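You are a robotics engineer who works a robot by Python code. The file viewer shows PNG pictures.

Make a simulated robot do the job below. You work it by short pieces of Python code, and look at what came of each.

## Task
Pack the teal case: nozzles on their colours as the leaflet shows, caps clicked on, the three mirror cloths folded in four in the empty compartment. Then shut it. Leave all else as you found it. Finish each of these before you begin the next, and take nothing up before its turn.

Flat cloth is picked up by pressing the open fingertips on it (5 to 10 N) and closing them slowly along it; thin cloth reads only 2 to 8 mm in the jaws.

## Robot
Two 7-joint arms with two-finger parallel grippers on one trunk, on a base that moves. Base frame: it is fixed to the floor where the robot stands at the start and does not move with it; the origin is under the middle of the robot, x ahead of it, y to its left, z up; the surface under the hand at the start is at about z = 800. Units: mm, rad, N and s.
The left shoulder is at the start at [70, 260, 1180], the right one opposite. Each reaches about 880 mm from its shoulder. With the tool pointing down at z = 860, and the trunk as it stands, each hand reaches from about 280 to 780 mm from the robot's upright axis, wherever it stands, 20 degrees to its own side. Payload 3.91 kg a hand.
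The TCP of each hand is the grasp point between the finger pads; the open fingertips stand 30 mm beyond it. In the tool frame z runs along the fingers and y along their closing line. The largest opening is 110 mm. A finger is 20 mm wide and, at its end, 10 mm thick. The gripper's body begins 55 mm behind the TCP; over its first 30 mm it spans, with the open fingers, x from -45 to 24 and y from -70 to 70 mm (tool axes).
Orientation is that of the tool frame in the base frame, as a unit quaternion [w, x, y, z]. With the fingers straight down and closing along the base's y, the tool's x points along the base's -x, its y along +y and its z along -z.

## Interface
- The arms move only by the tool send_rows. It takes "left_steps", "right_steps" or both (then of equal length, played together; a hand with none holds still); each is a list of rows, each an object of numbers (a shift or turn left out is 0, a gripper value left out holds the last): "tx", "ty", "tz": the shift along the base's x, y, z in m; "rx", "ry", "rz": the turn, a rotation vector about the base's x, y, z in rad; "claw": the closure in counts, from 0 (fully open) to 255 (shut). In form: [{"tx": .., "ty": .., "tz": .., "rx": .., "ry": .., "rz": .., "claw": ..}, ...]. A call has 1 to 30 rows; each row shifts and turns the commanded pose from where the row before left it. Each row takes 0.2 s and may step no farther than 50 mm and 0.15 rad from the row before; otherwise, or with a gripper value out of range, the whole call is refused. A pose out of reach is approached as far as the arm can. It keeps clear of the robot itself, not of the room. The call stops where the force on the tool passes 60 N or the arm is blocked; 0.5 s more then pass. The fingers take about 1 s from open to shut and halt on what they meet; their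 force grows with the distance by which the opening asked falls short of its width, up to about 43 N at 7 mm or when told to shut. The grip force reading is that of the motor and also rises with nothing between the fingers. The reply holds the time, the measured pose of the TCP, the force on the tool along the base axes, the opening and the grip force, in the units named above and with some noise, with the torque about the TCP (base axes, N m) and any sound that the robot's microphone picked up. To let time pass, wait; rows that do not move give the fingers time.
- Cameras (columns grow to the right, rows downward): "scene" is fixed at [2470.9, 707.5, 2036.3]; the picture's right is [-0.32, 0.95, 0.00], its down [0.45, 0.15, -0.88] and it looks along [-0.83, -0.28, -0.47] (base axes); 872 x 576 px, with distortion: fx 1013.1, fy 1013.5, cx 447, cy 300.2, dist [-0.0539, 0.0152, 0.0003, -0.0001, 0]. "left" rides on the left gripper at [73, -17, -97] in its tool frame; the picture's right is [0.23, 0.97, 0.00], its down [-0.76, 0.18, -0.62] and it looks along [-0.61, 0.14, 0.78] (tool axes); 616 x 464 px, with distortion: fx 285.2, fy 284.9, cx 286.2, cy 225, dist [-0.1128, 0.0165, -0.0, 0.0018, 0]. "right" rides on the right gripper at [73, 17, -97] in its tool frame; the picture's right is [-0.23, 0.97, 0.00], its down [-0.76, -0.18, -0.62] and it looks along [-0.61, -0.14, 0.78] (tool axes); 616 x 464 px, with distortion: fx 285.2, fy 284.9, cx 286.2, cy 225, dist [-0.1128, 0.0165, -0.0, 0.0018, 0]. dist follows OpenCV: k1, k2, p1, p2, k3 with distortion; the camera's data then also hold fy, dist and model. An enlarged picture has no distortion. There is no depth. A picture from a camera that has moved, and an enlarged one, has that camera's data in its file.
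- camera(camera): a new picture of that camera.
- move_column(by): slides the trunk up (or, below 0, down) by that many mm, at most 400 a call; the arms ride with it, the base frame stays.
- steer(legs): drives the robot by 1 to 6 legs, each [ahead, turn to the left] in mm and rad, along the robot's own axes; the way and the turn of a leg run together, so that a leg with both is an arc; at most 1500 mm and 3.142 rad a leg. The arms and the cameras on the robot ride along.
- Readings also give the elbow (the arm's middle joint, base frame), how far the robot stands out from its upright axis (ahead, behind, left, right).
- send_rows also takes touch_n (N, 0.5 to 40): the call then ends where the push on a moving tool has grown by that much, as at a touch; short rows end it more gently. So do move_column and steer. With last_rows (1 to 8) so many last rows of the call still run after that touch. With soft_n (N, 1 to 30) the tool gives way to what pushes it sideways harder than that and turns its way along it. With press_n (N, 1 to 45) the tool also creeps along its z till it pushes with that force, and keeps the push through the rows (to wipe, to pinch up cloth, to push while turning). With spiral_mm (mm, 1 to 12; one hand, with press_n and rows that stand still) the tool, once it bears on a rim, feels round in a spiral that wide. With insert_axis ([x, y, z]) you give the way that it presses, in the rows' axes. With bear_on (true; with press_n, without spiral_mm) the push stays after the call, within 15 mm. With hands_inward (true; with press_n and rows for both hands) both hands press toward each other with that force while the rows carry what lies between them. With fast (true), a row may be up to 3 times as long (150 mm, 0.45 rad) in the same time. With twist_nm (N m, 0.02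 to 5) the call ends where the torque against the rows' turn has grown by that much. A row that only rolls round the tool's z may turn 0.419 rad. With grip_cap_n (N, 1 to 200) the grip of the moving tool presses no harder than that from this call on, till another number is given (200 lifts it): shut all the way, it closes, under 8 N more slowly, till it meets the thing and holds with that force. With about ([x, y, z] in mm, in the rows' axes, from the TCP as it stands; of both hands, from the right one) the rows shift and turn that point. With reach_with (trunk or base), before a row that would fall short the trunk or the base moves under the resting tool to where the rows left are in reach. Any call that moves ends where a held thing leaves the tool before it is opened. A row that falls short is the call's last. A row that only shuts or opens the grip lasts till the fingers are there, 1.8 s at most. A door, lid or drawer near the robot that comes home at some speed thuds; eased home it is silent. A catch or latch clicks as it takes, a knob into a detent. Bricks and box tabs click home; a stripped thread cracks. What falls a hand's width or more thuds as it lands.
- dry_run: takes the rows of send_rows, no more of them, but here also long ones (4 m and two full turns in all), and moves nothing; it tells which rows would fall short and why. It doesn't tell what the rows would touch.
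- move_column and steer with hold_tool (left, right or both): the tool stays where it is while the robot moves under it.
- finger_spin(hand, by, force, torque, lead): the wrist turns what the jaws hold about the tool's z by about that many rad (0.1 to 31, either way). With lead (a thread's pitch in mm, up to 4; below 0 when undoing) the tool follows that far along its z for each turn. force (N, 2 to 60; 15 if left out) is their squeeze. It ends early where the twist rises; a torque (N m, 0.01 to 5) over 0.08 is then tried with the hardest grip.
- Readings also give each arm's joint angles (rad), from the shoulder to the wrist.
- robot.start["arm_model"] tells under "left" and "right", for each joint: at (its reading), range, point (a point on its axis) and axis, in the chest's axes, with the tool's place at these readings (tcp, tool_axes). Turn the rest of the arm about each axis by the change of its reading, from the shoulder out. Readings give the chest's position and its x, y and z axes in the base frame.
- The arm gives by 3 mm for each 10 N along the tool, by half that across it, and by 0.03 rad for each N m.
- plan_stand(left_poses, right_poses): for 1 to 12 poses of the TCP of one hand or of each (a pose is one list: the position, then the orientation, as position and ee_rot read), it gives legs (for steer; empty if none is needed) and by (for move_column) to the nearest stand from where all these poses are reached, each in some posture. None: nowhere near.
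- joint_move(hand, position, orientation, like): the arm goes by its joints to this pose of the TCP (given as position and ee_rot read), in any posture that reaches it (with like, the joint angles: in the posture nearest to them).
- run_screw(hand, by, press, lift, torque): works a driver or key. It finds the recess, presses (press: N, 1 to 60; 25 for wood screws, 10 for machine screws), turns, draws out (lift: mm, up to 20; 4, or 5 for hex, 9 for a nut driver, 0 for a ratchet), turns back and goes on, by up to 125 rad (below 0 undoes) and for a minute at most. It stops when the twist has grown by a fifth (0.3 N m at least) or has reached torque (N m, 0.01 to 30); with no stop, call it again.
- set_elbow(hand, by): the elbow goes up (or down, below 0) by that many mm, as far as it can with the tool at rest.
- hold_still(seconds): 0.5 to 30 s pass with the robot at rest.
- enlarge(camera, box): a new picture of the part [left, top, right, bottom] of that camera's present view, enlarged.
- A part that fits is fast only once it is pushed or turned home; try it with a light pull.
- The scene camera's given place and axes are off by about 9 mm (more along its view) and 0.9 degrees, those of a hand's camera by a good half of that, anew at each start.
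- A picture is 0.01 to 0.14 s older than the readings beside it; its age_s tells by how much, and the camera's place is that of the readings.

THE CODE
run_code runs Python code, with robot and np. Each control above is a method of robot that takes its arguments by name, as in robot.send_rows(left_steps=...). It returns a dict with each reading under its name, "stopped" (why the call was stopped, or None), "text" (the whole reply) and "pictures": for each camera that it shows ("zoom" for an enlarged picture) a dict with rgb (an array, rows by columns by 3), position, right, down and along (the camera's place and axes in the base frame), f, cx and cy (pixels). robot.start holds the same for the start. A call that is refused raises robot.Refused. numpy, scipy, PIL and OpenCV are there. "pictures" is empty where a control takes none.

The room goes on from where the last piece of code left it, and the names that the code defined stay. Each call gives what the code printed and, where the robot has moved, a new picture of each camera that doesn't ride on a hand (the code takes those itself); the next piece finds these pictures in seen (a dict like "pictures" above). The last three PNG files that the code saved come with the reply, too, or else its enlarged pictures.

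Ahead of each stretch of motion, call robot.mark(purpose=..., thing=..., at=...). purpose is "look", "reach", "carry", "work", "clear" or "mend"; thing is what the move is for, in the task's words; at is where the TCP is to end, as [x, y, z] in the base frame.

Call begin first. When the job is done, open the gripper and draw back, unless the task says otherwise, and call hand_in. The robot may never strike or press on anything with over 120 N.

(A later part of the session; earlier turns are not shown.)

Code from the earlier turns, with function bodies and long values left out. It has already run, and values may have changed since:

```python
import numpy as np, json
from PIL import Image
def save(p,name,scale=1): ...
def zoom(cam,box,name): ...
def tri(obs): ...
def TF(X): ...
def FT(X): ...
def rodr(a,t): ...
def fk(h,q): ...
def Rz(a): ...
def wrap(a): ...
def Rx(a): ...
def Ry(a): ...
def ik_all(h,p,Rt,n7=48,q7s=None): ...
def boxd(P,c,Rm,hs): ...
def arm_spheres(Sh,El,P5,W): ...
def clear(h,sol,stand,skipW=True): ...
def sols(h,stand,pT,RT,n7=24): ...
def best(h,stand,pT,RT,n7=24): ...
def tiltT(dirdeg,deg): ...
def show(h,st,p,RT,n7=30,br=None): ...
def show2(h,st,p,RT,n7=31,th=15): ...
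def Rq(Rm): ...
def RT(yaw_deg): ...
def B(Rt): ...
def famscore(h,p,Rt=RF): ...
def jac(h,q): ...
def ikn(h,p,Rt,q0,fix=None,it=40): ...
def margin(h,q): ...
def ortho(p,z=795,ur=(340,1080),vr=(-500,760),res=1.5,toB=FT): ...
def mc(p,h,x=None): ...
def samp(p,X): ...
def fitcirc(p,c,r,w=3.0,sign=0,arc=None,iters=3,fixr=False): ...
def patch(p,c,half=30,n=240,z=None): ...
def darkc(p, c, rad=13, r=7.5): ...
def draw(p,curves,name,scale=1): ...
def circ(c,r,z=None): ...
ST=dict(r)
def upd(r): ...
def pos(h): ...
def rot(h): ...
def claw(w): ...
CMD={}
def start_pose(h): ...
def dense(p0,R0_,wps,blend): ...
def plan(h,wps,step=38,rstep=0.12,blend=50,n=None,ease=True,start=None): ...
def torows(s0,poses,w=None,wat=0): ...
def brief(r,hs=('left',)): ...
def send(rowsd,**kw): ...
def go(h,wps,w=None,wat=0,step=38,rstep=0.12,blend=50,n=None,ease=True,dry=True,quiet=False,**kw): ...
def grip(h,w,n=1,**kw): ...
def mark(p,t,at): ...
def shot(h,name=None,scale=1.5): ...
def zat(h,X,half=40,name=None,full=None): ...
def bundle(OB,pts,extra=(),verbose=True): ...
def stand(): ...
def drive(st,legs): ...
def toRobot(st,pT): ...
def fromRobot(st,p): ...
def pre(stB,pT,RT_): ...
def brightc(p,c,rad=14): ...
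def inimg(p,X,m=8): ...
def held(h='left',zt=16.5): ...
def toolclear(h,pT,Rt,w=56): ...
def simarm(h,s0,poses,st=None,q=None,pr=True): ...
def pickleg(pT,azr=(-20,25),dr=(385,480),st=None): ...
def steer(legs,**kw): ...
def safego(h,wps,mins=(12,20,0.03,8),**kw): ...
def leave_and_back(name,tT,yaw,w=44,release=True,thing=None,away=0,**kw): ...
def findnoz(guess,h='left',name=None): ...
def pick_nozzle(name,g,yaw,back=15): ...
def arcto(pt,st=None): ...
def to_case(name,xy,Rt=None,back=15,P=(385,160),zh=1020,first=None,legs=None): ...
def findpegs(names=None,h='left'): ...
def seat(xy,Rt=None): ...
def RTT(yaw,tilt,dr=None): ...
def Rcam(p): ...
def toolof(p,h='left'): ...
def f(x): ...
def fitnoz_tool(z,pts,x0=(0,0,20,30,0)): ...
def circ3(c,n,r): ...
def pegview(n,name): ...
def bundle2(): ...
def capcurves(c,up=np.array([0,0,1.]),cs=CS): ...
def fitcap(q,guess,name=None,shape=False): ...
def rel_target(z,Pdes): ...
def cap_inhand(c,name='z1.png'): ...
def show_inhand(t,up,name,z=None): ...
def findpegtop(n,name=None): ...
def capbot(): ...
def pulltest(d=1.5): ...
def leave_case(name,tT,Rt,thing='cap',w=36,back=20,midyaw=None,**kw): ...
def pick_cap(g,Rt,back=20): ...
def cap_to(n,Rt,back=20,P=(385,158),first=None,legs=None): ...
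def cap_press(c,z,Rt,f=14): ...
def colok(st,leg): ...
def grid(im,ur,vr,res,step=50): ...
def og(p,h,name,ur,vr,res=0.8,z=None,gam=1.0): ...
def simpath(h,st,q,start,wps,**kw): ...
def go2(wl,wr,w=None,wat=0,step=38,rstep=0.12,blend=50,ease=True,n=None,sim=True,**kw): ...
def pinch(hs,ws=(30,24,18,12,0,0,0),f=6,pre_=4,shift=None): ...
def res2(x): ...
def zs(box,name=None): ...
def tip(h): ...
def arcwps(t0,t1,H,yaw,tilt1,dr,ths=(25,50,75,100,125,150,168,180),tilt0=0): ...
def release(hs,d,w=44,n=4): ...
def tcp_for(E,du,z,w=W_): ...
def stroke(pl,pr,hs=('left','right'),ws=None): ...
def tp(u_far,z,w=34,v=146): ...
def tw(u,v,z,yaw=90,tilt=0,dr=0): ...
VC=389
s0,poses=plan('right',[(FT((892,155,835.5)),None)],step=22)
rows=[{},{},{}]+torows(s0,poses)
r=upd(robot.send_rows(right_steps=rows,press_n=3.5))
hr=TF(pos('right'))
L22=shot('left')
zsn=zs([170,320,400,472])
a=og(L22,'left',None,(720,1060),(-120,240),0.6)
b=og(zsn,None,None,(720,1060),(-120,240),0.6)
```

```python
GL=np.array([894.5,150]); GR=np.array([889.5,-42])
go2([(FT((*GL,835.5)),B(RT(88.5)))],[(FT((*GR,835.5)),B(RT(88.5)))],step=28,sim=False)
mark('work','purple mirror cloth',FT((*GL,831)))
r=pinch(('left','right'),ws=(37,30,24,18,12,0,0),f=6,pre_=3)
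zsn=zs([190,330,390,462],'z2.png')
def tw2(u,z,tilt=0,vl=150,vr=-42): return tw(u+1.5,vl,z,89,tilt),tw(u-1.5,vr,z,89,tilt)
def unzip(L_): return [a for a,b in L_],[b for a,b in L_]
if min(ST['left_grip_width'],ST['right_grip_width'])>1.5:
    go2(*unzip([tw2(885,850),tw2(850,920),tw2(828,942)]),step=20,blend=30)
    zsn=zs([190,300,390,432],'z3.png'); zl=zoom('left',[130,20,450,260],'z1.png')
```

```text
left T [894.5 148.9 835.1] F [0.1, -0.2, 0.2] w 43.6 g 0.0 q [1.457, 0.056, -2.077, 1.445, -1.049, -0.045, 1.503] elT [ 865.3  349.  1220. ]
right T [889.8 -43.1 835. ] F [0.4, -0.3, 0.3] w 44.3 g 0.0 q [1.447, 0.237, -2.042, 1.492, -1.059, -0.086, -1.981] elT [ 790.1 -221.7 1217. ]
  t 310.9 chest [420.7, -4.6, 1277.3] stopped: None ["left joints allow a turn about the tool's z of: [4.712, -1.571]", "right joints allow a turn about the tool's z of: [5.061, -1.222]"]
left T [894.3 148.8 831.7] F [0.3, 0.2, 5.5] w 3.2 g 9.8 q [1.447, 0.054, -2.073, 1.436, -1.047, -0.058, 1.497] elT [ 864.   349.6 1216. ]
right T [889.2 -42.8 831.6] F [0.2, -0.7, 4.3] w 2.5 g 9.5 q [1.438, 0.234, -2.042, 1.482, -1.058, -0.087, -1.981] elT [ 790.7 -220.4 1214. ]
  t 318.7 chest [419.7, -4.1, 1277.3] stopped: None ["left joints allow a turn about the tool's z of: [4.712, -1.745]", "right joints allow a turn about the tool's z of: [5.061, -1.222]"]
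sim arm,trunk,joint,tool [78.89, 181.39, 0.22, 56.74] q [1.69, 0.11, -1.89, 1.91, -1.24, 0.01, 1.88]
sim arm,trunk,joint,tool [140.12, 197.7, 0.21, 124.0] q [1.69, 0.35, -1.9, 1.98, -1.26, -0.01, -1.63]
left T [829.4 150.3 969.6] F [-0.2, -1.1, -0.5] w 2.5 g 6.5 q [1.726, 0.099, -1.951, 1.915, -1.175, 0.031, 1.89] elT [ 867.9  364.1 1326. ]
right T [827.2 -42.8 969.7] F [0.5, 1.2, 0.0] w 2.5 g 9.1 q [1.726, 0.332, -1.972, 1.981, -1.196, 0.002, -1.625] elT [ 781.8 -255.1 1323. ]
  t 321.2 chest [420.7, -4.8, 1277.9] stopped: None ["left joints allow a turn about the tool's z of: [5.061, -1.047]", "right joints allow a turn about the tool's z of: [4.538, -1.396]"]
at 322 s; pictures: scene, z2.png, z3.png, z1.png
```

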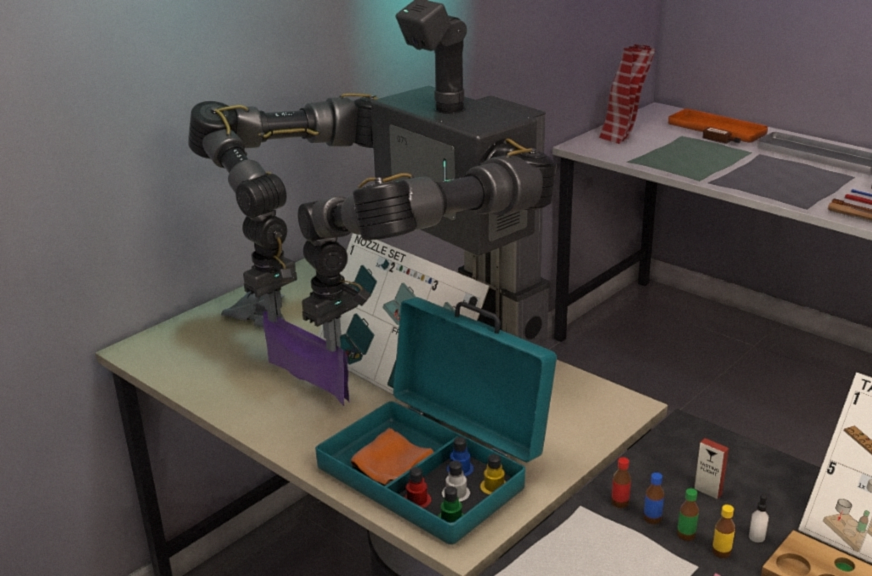

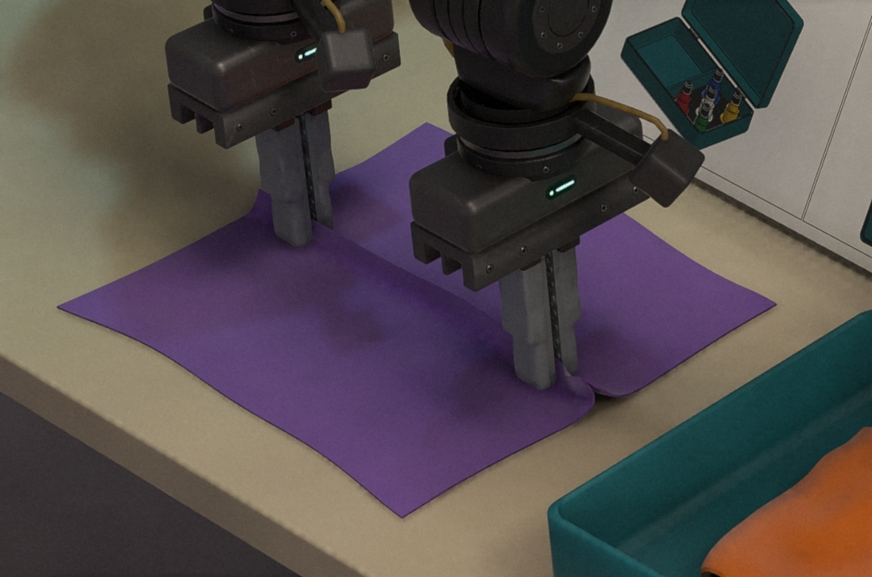

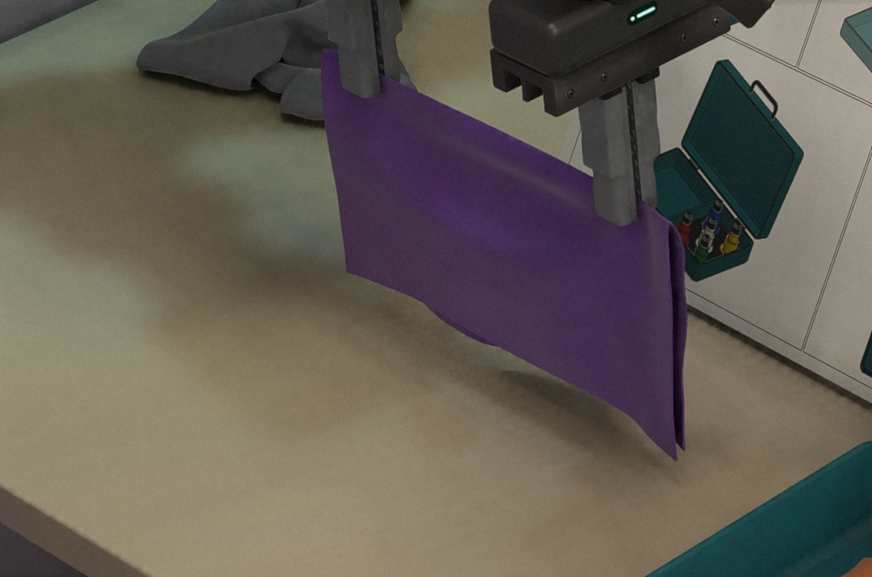

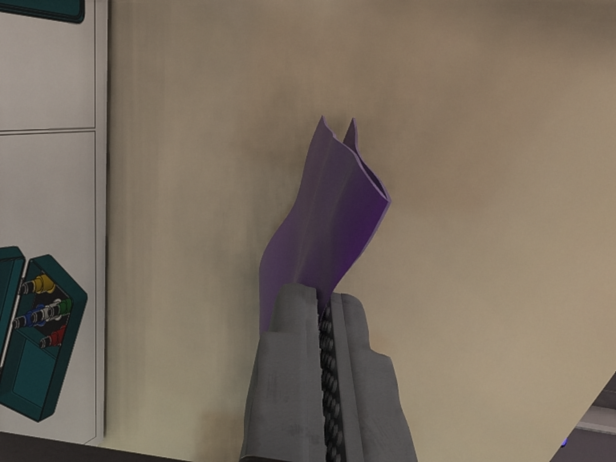

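```python
def tw2(u,z,tilt=0,vl=149,vr=-41): return tw(u+1.5,vl,z,89,tilt),tw(u-1.5,vr,z,89,tilt)
go2(*unzip([tw2(822,922),tw2(856,908,6),tw2(892,876,14),tw2(924,838,20),tw2(946,812,22)]),step=16,blend=20)
zsn=zs([190,320,390,452],'z2.png')
mark('clear','purple mirror cloth',FT((960,149,900)))
go2(*unzip([tw2(957,814,8)]),w=22,n=4,ease=False,sim=False)
a,b=tw2(970,811,4); a2,b2=tw2(968,850,0)
go2([a,a2,tw(915,95,890,45),tw(893,56,895,0)],[b,b2,tw(900,-130,900,90),tw(870,-190,910,90)],step=20,blend=[6,25,25],w={'left':46,'right':40},wat=2)
L23=shot('left'); zsn=zs([205,335,365,441],'z3.png')
a=og(L23,'left',None,(790,990),(-110,220),0.4,z=803); b=og(zsn,None,None,(790,990),(-110,220),0.4,z=803); Image.fromarray(np.vstack([a,b])).save('o.png')
```

```text
sim arm,trunk,joint,tool [65.75, 149.14, 0.02, 54.77] q [1.38, -0.27, -2.54, 0.51, -1.05, 0.99, 1.06]
sim arm,trunk,joint,tool [116.91, 153.26, -0.2, 114.25] q [1.4, -0.24, -2.77, 0.53, -0.91, 1.11, -2.2]
Traceback (most recent call last):
  File "code100", line 3, in <module>
    go2(*unzip([tw2(822,922),tw2(856,908,6),tw2(892,876,14),tw2(924,838,20),tw2(946,812,22)]),step=16,blend=20)
    ~~~^^^^^^^^^^^^^^^^^^^^^^^^^^^^^^^^^^^^^^^^^^^^^^^^^^^^^^^^^^^^^^^^^^^^^^^^^^^^^^^^^^^^^^^^^^^^^^^^^^^^^^^^
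  File "code77", line 13, in go2
    if 'every row is in reach' not in t: raise RuntimeError(t)
                                         ^^^^^^^^^^^^^^^^^^^^^
RuntimeError: right hand would fall short: row 13, 14 (row 13: joint 3 at its end (1 is at the shoulder); short by 8.0 mm and 0.017 rad; another posture of the arm reaches the last pose; with reach_with the robot looks for a place from which the rows are in reach)
at 323 s; pictures: scene
```

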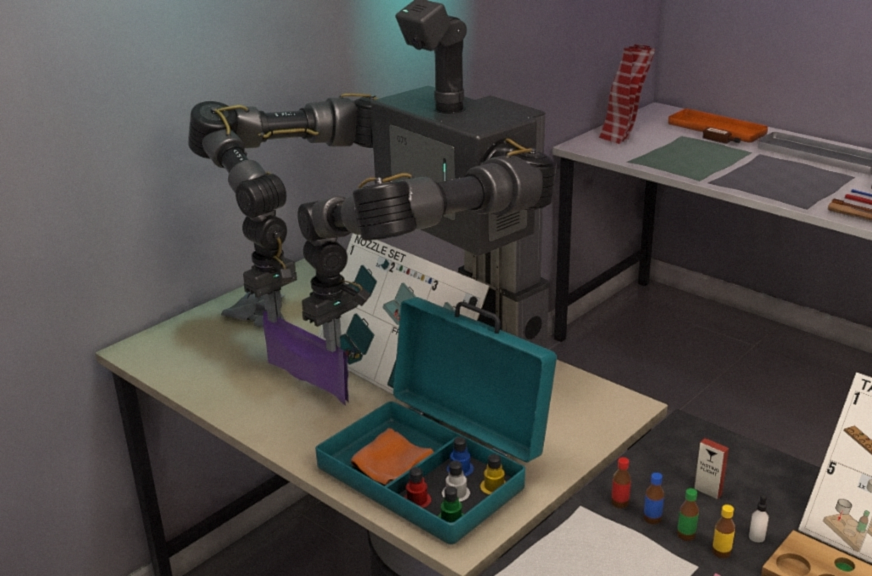

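```python
go2(*unzip([tw2(820,922),tw2(853,908,3),tw2(888,876,6),tw2(920,838,8),tw2(941,811,9)]),step=16,blend=20)
zsn=zs([190,320,390,452],'z2.png')
mark('clear','purple mirror cloth',FT((960,149,900)))
go2(*unzip([tw2(952,812,4)]),w=22,n=4,ease=False,sim=False)
a,b=tw2(966,809,2); a2,b2=tw2(964,850,0)
go2([a,a2,tw(915,100,890,45),tw(888,56,895,0)],[b,b2,tw(900,-130,900,90),tw(870,-190,910,90)],step=20,blend=[6,25,25],w={'left':46,'right':40},wat=2)
L23=shot('left'); zsn=zs([205,335,365,441],'z3.png')
a=og(L23,'left',None,(790,990),(-110,220),0.4,z=803); b=og(zsn,None,None,(790,990),(-110,220),0.4,z=803); Image.fromarray(np.vstack([a,b])).save('o.png')
```

```text
sim arm,trunk,joint,tool [89.54, 172.55, 0.29, 53.8] q [1.47, -0.04, -2.18, 1.06, -1.03, 0.35, 1.28]
sim arm,trunk,joint,tool [145.09, 179.45, 0.28, 112.14] q [1.47, 0.04, -2.18, 1.01, -1.09, 0.34, -2.2]
left T [947.6 148.9 840.5] F [0.2, -0.2, 0.9] w 2.5 g 6.7 q [1.464, -0.035, -2.154, 1.049, -1.049, 0.328, 1.262] elT [ 858.8  316.4 1221. ]
right T [943.4 -40.8 841.3] F [0.3, 0.0, 2.3] w 2.5 g 8.8 q [1.468, 0.042, -2.166, 1.021, -1.091, 0.328, -2.197] elT [ 805.2 -151.2 1222. ]
  t 326.3 chest [420.2, -4.7, 1277.9] stopped: None ["left joints allow a turn about the tool's z of: [4.538, -2.094]", "right joints allow a turn about the tool's z of: [5.411, -1.047]"]
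left T [957.  149.7 841.4] F [0.5, -0.1, 0.0] w 22.3 g 0.0 q [1.484, -0.021, -2.173, 1.114, -1.002, 0.244, 1.314] elT [ 861.7  322.9 1228. ]
right T [953.1 -41.1 842.1] F [-0.1, -0.1, 0.1] w 22.3 g 0.0 q [1.477, 0.072, -2.149, 1.086, -1.049, 0.23, -2.162] elT [ 804.2 -162.3 1226. ]
  t 327.4 chest [420.8, -4.7, 1278.2] stopped: None ["left joints allow a turn about the tool's z of: [4.538, -1.92]", "right joints allow a turn about the tool's z of: [5.411, -1.047]"]
sim arm,trunk,joint,tool [90.39, 155.72, 0.16, 157.27] q [1.78, -0.24, -2.3, 1.43, -0.82, 0.3, 0.26]
sim arm,trunk,joint,tool [53.17, 182.51, 0.37, 184.78] q [1.73, 0.6, -2.12, 1.77, -1.1, 0.03, -2.12]
left T [887.2  55.7 925.4] F [-0.2, -0.4, -0.2] w 46.4 g 0.1 q [1.698, -0.187, -2.14, 1.403, -1.0, 0.211, 0.166] elT [ 845.1  261.5 1306.9]
right T [ 869.6 -190.   939.8] F [0.4, 0.0, 0.1] w 40.3 g 0.1 q [1.735, 0.602, -2.131, 1.784, -1.087, 0.033, -2.112] elT [ 730.8 -346.3 1314. ]
  t 331.5 chest [420.4, -5.0, 1276.7] stopped: None ["left joints allow a turn about the tool's z of: [3.316, -2.967]", "right joints allow a turn about the tool's z of: [5.236, -0.873]"]
at 331 s; pictures: scene, z2.png, z3.png, o.png
```

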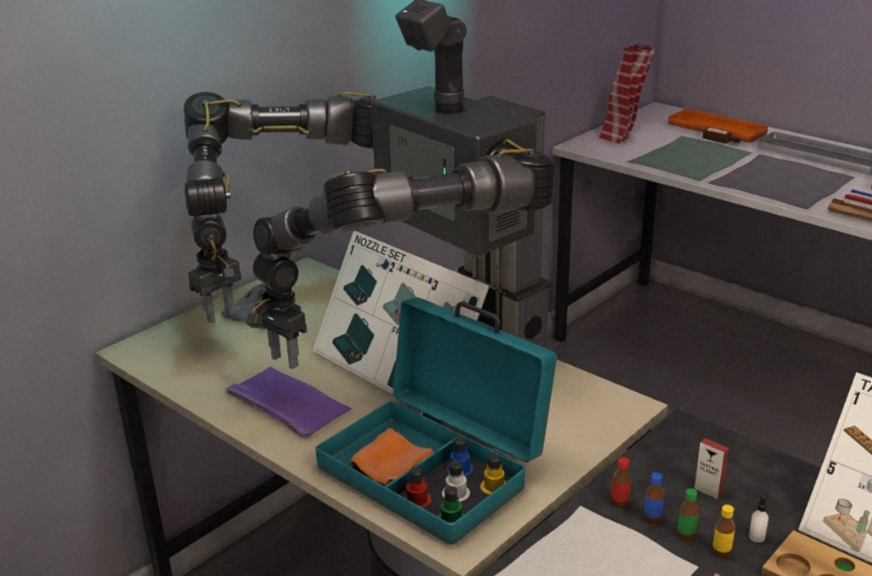

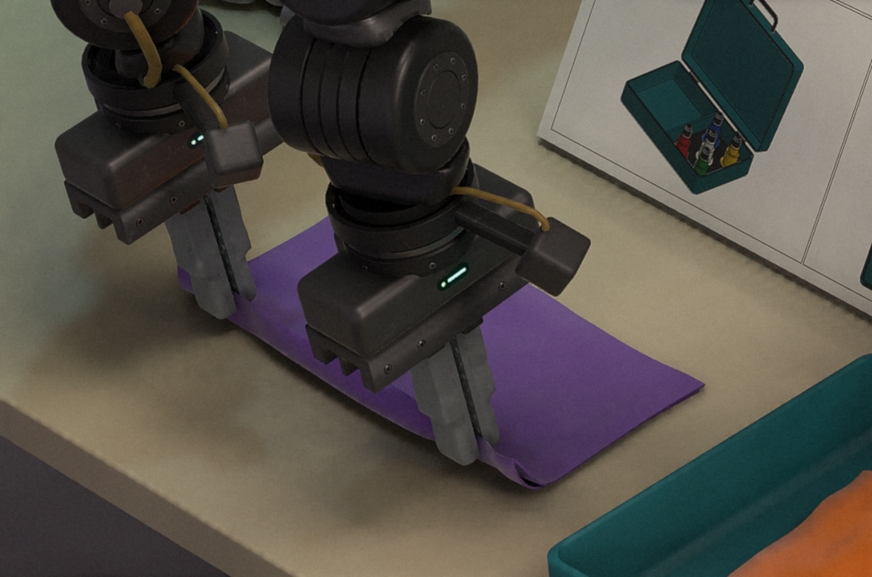

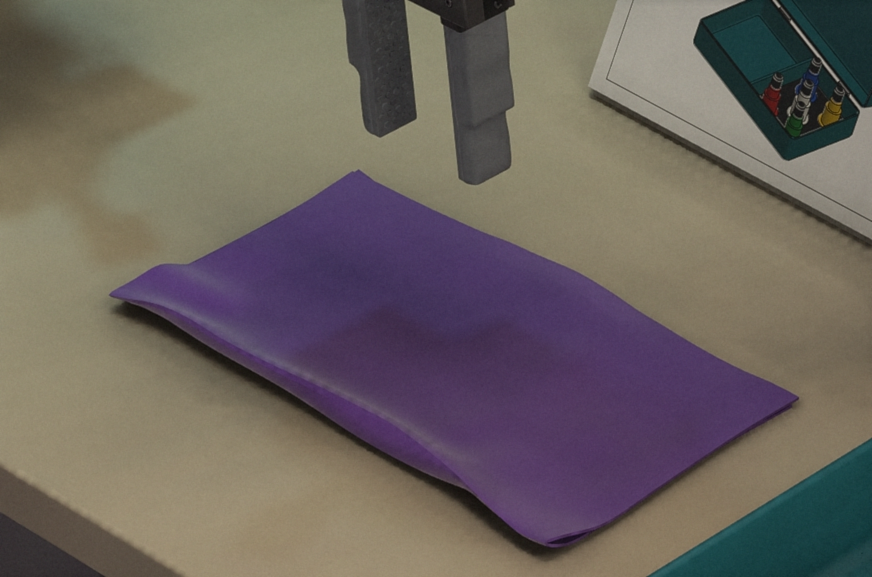

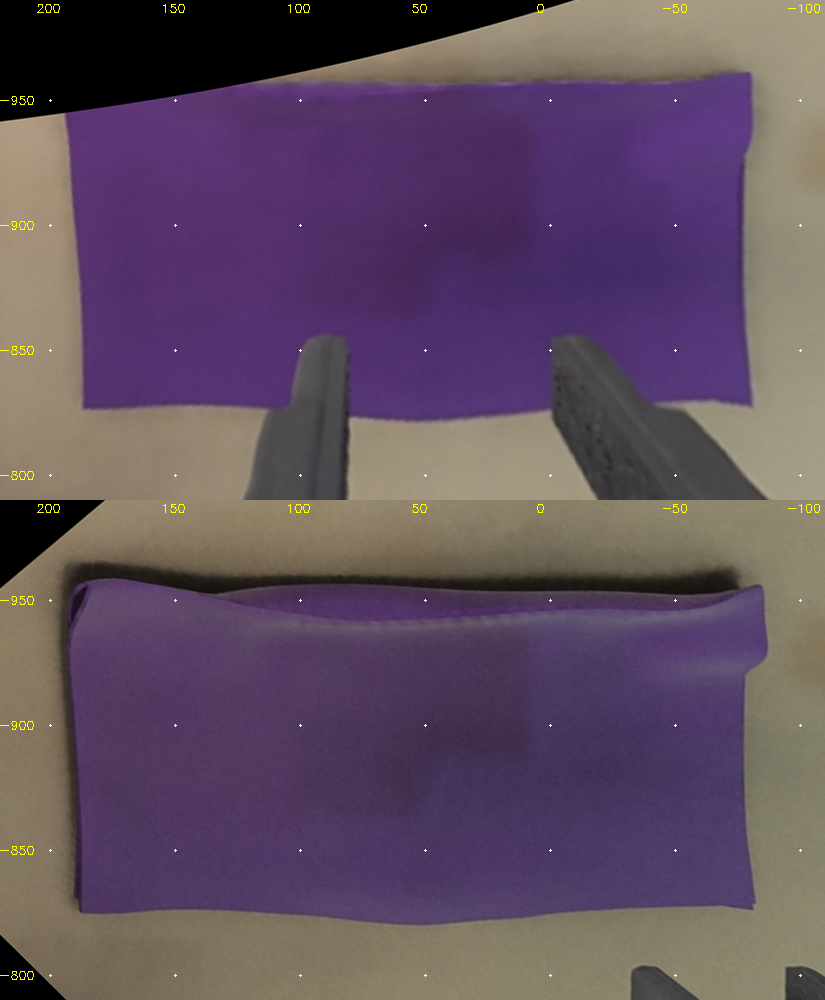

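```python
mark('reach','purple mirror cloth',FT((893,55.5,835)))
go('left',[(FT((893,55.5,838)),B(RT(0)))],step=28,quiet=True)
mark('work','purple mirror cloth',FT((893,55.5,833)))
r=pinch(('left',),ws=(39,32,25,18,12,0,0),f=8,pre_=3)
zsn=zs([205,335,365,441],'z2.png')
mark('carry','purple mirror cloth',FT((960,385,850)))
safego('left',[(FT((893,58,900)),None),(FT((893,100,1005)),B(RT(5)))],step=22,blend=30)
zl=zoom('left',[130,20,450,260],'z1.png'); zsn=zs([220,300,390,412],'z3.png')
```

```text
left T [892.6  54.2 832.9] F [1.2, -1.1, 7.5] w 7.2 g 23.4 q [1.454, -0.215, -2.147, 1.157, -1.014, 0.101, -0.014] elT [ 838.   252.2 1218. ]
  t 336.7 chest [419.9, -4.6, 1277.3] stopped: None ["left joints allow a turn about the tool's z of: [3.316, -3.316]"]
sim arm,trunk,joint,tool [109.28, 159.19, 0.2, 160.15] q [1.78, -0.01, -1.93, 1.57, -1.21, 0.2, 0.22]
left T [ 892.8  100.6 1002. ] F [0.0, 0.6, -0.4] w 4.0 g 9.1 q [1.772, -0.01, -1.93, 1.573, -1.215, 0.197, 0.216] elT [ 859.4  323.1 1343. ]
  t 339.3 chest [420.7, -4.8, 1278.0] stopped: None ["left joints allow a turn about the tool's z of: [3.491, -2.793]"]
at 340 s; pictures: scene, z2.png, z1.png, z3.png
```

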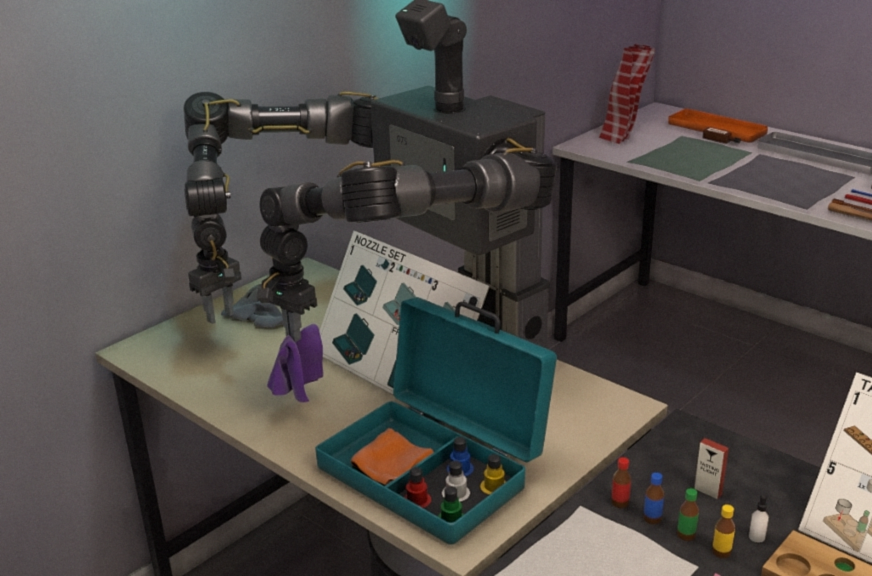

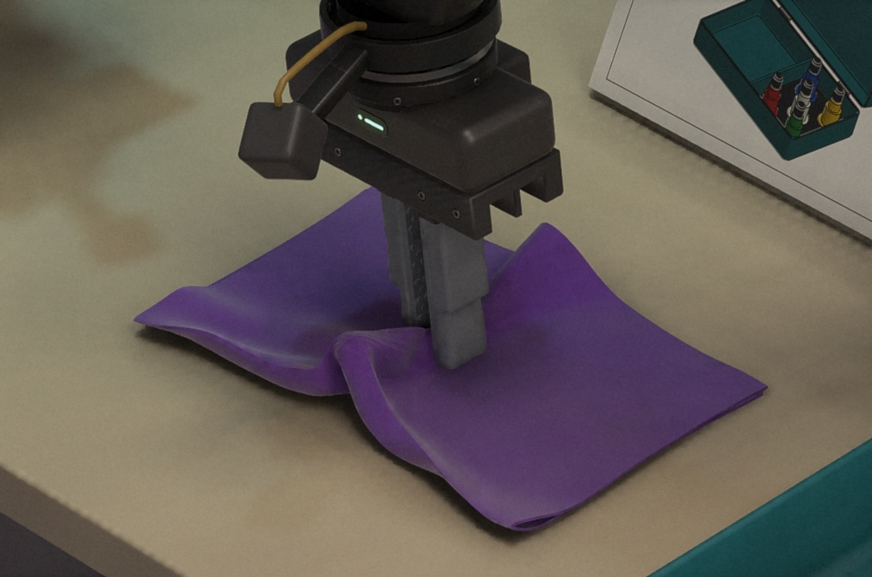

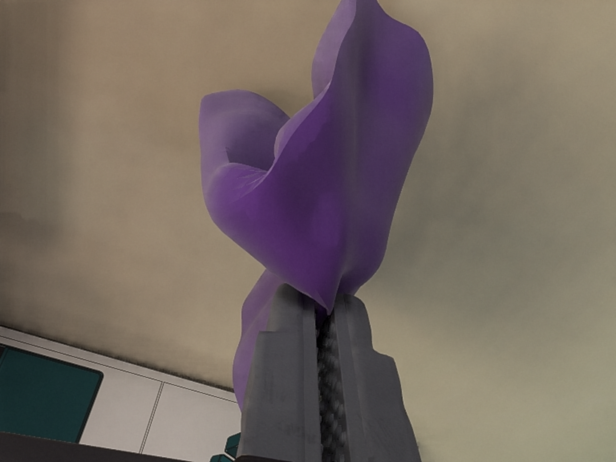

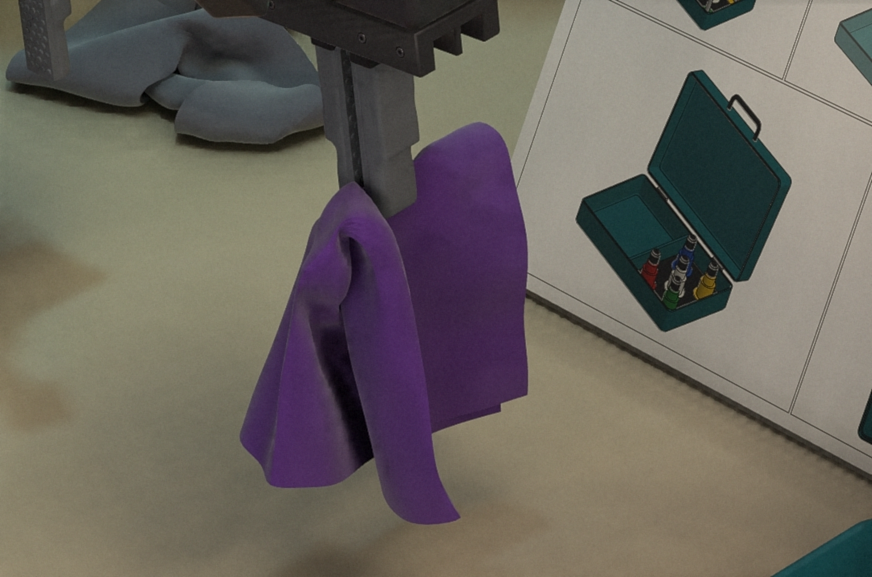

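```python
VC=384
go('left',[tw(892,220,1015,35),tw(878,335,1015,80,3),tw(860,VC,1000,90,6),tw(850,VC,955,90,8)],step=24,rstep=0.09,blend=40)
zl=zoom('left',[130,0,490,270],'z1.png'); zsn=zs([310,370,490,490],'z3.png')
```

```text
left T [854.2 385.  984.2] F [0.1, -0.3, 0.0] w 4.0 g 9.0 q [1.803, 0.721, -2.053, 2.059, -1.225, 0.141, 1.419] elT [ 816.4  592.1 1333. ]
  t 344.8 chest [420.8, -4.7, 1277.7] stopped: None ["left joints allow a turn about the tool's z of: [4.363, -1.571]"]
at 345 s; pictures: scene, z1.png, z3.png
```

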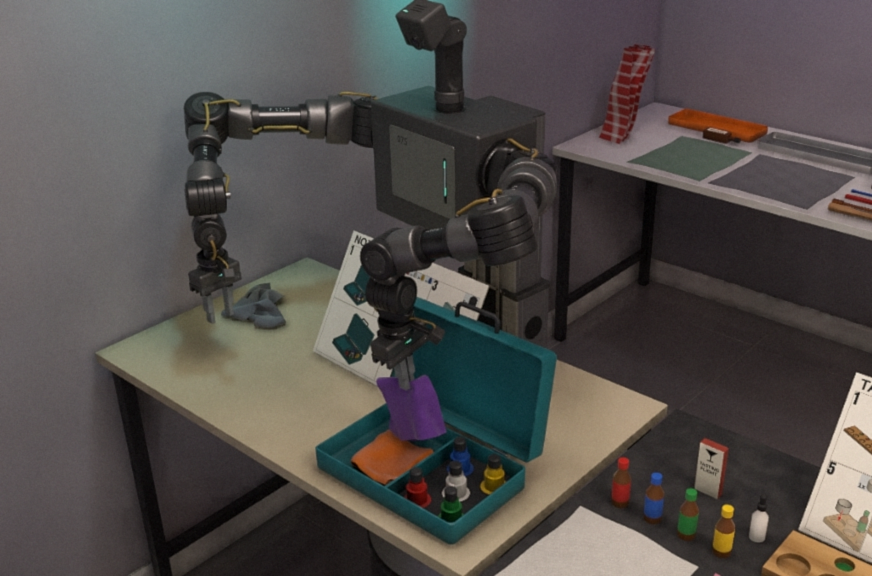

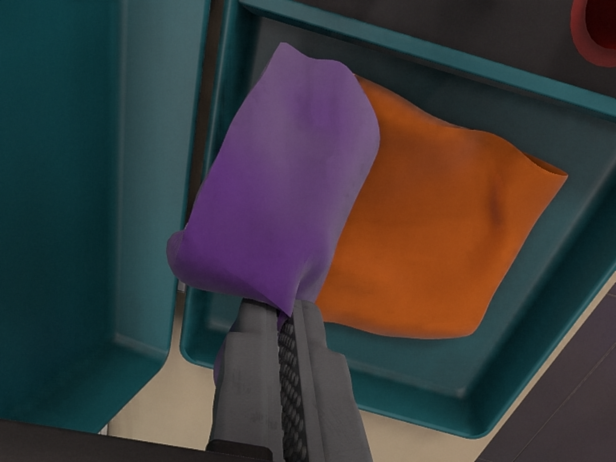

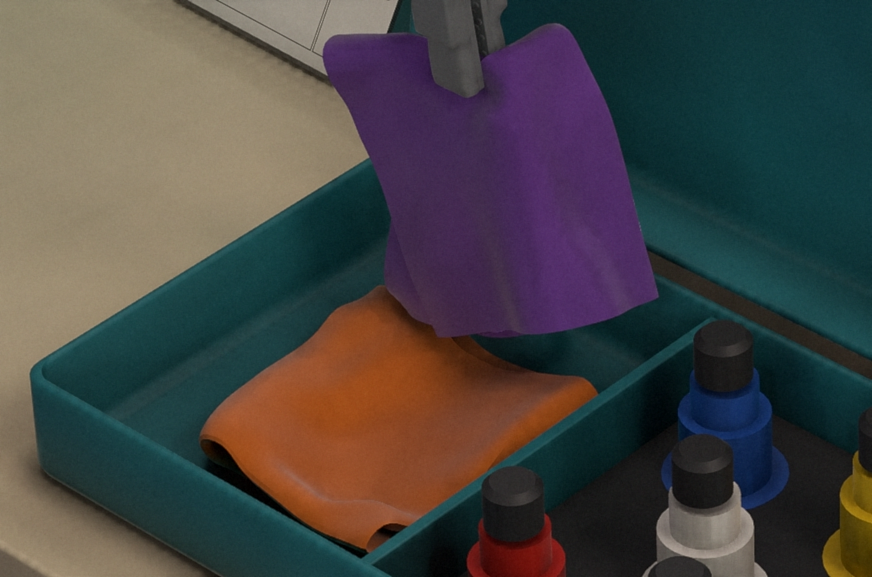

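```python
X,e=tri([(mc(zl,'left'),283,43),(zsn,659,297)]); print(TF(X),e, tip('left'))
VC=381
go('left',[tw(852,VC,936,90,8),tw(884,VC,920,90,11),tw(918,VC,888,90,15),tw(946,VC,853,90,19),tw(961,VC,830,90,20)],step=15,blend=20)
zl=zoom('left',[70,0,450,285],'z1.png'); zsn=zs([310,390,470,496],'z3.png')
```

```text
[823.2 458.5 864.1] [1.4, 1.4] [850.  385.  954.5]
left T [971.  381.4 857.6] F [0.5, -0.1, 0.8] w 4.0 g 9.2 q [1.51, 0.354, -2.236, 1.056, -1.161, 0.532, 0.841] elT [ 865.5  465.3 1236. ]
  t 349.2 chest [420.8, -4.8, 1277.0] stopped: None ["left joints allow a turn about the tool's z of: [4.014, -2.269]"]
at 349 s; pictures: scene, z1.png, z3.png
```

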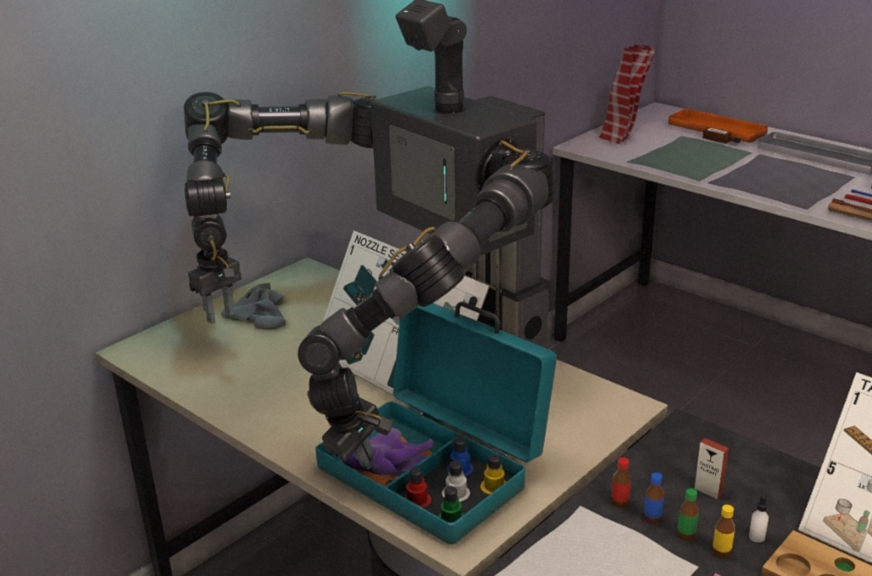

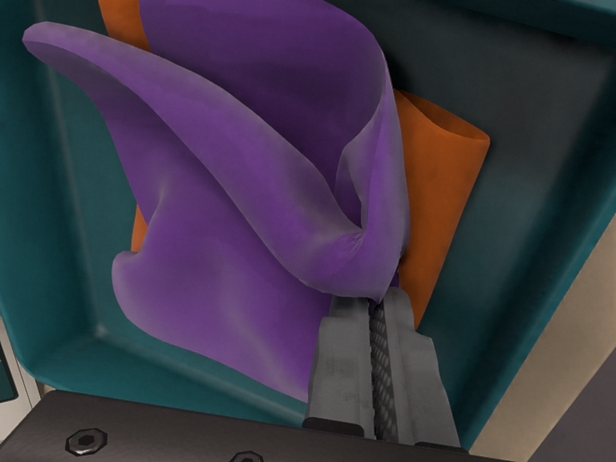

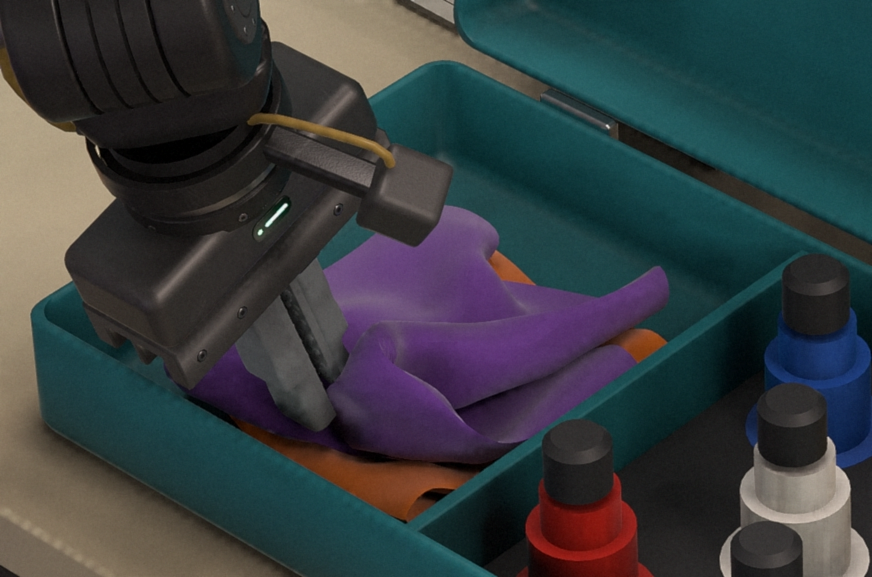

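```python
print(TF(pos('left')), TF(tip('left')))
```

```text
[971.  381.4 857.6] [753.  708.4 829.3]
at 349 s; pictures: none, as the robot has not moved
```

```python
pl=shot('left','a.png'); z=zs([310,390,470,496],'b.png'); p=robot.camera(camera='scene')['pictures']['scene']; save(p,'c.png')
print(ST.keys())
```

```text
dict_keys(['stopped', 'text', 'time', 'left_position', 'left_ee_rot', 'left_wrist_force', 'left_moment', 'left_grip_width', 'left_finger_force', 'left_joint angles', 'left_elbow', 'right_position', 'right_ee_rot', 'right_wrist_force', 'right_moment', 'right_grip_width', 'right_finger_force', 'right_joint angles', 'right_elbow', 'trunk travel left (down, up)', 'robot x, y, heading', 'stands out', 'chest position', 'chest axes', 'pictures', "left joints allow a turn about the tool's z of", 'left_mean force', 'right_mean force', 'stopped in row 8 (left hand)', 'heard', 'stopped in row 9 (left hand)', "right joints allow a turn about the tool's z of"])
at 349 s; pictures: a.png, b.png, c.png
```

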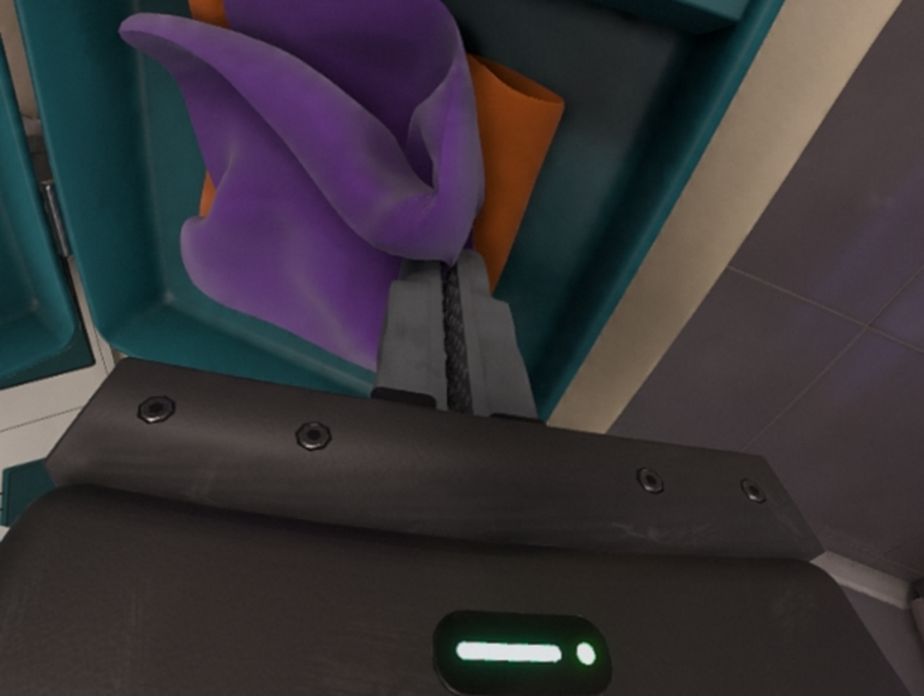

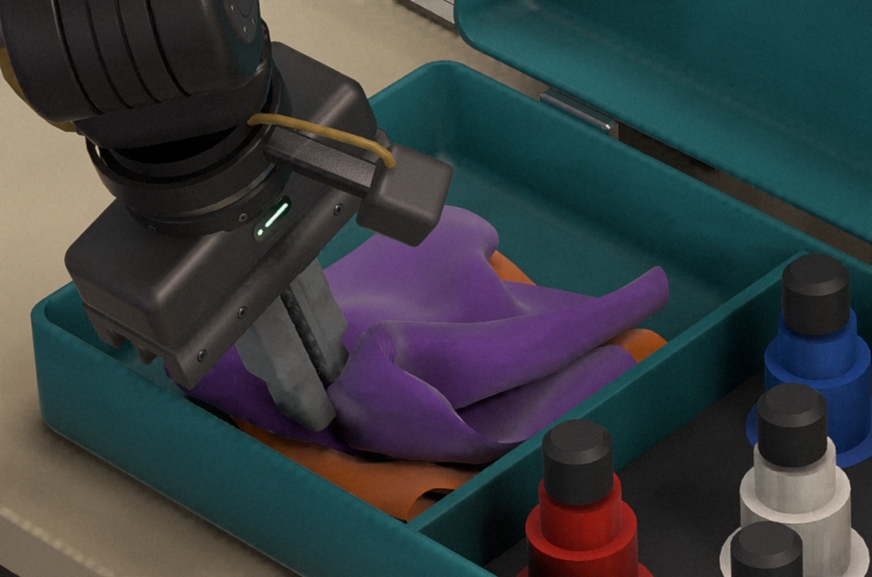

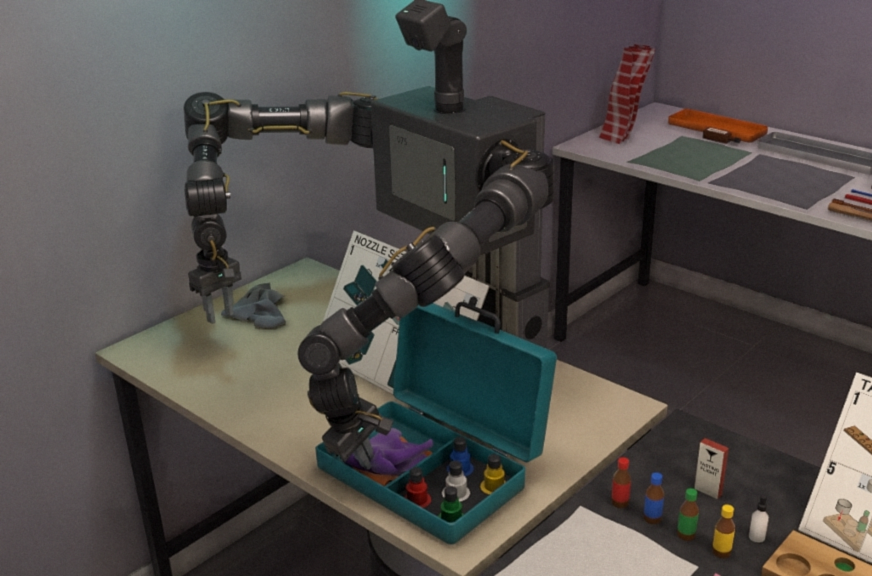

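```python
VC=381
mark('clear','purple mirror cloth',tw(930,VC-20,960,80,0)[0])
go('left',[tw(970,VC,828,90,8)],w=22,n=4,ease=False)
go('left',[tw(980,VC,829,90,4),tw(978,VC,868,90,2),tw(935,VC-15,950,85,0)],blend=20)
pl=shot('left','a.png'); z=zs([310,390,470,496],'b.png')
zl=zat('left',FT((905,385,820)),95,'c.png',pl)
```

```text
left T [974.4 382.2 857.2] F [0.0, -0.1, 0.4] w 22.0 g 0.0 q [1.548, 0.475, -2.185, 1.328, -1.033, 0.237, 1.007] elT [ 856.2  507.8 1252. ]
  t 350.5 chest [420.8, -4.2, 1277.3] stopped: None ["left joints allow a turn about the tool's z of: [4.189, -2.094]"]
left T [934.9 366.9 980.2] F [0.1, -0.4, 0.0] w 22.0 g 0.0 q [1.805, 0.623, -2.087, 1.833, -1.155, 0.086, 1.218] elT [ 832.4  559.7 1338. ]
  t 352.0 chest [420.7, -4.6, 1277.8] stopped: None ["left joints allow a turn about the tool's z of: [4.189, -1.745]"]
at 352 s; pictures: scene, a.png, b.png, c.png
```

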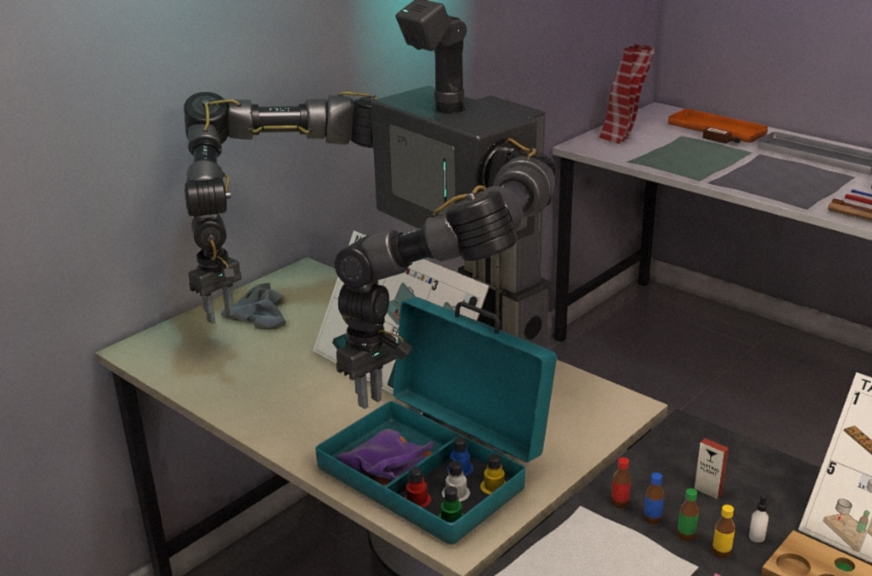

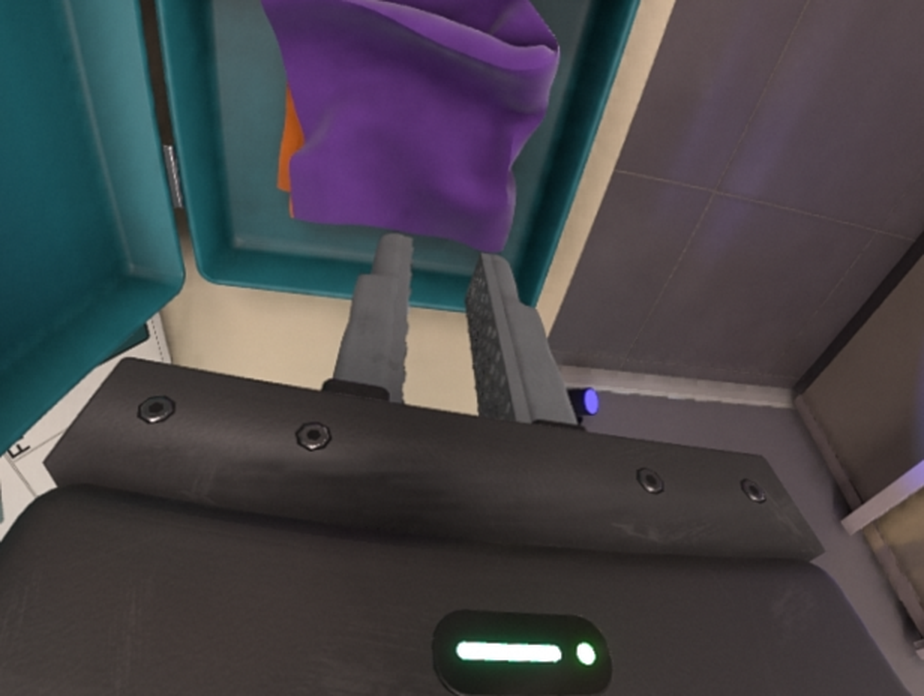

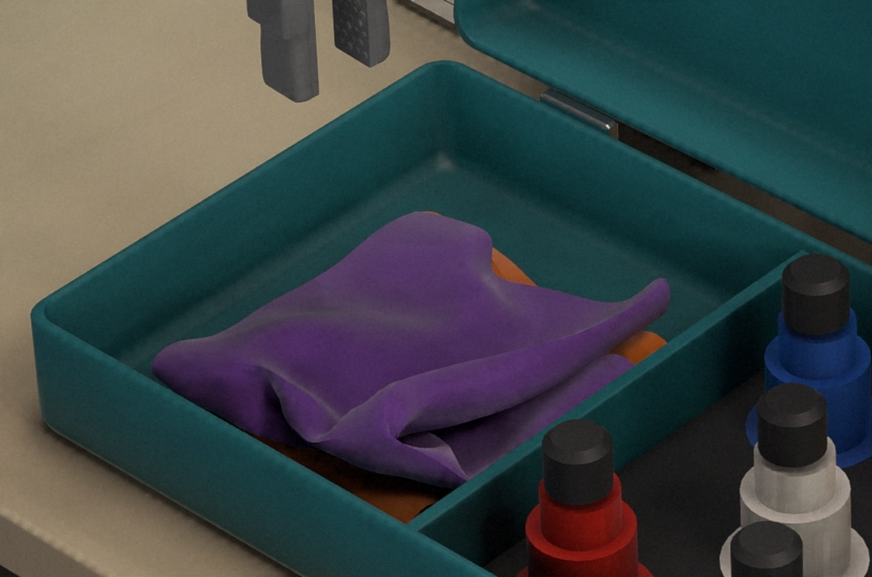

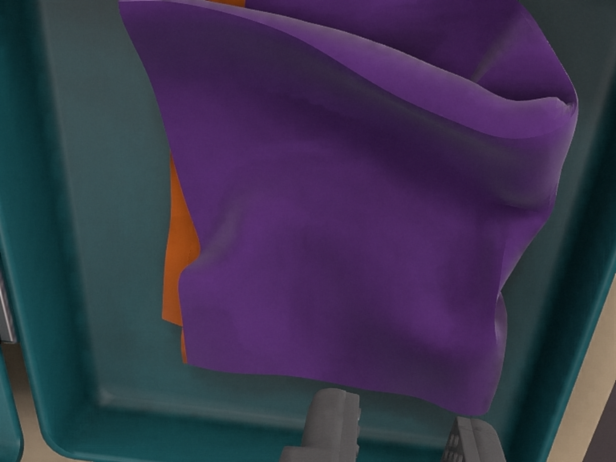

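```python
og(pl,'left','a.png',(790,1020),(280,480),res=0.3,z=822)
zsA=zs([350,425,450,491],'b.png')
og(zsA,None,'c.png',(790,1020),(280,480),res=0.3,z=822)
```

```text
at 352 s; pictures: a.png, b.png, c.png
```

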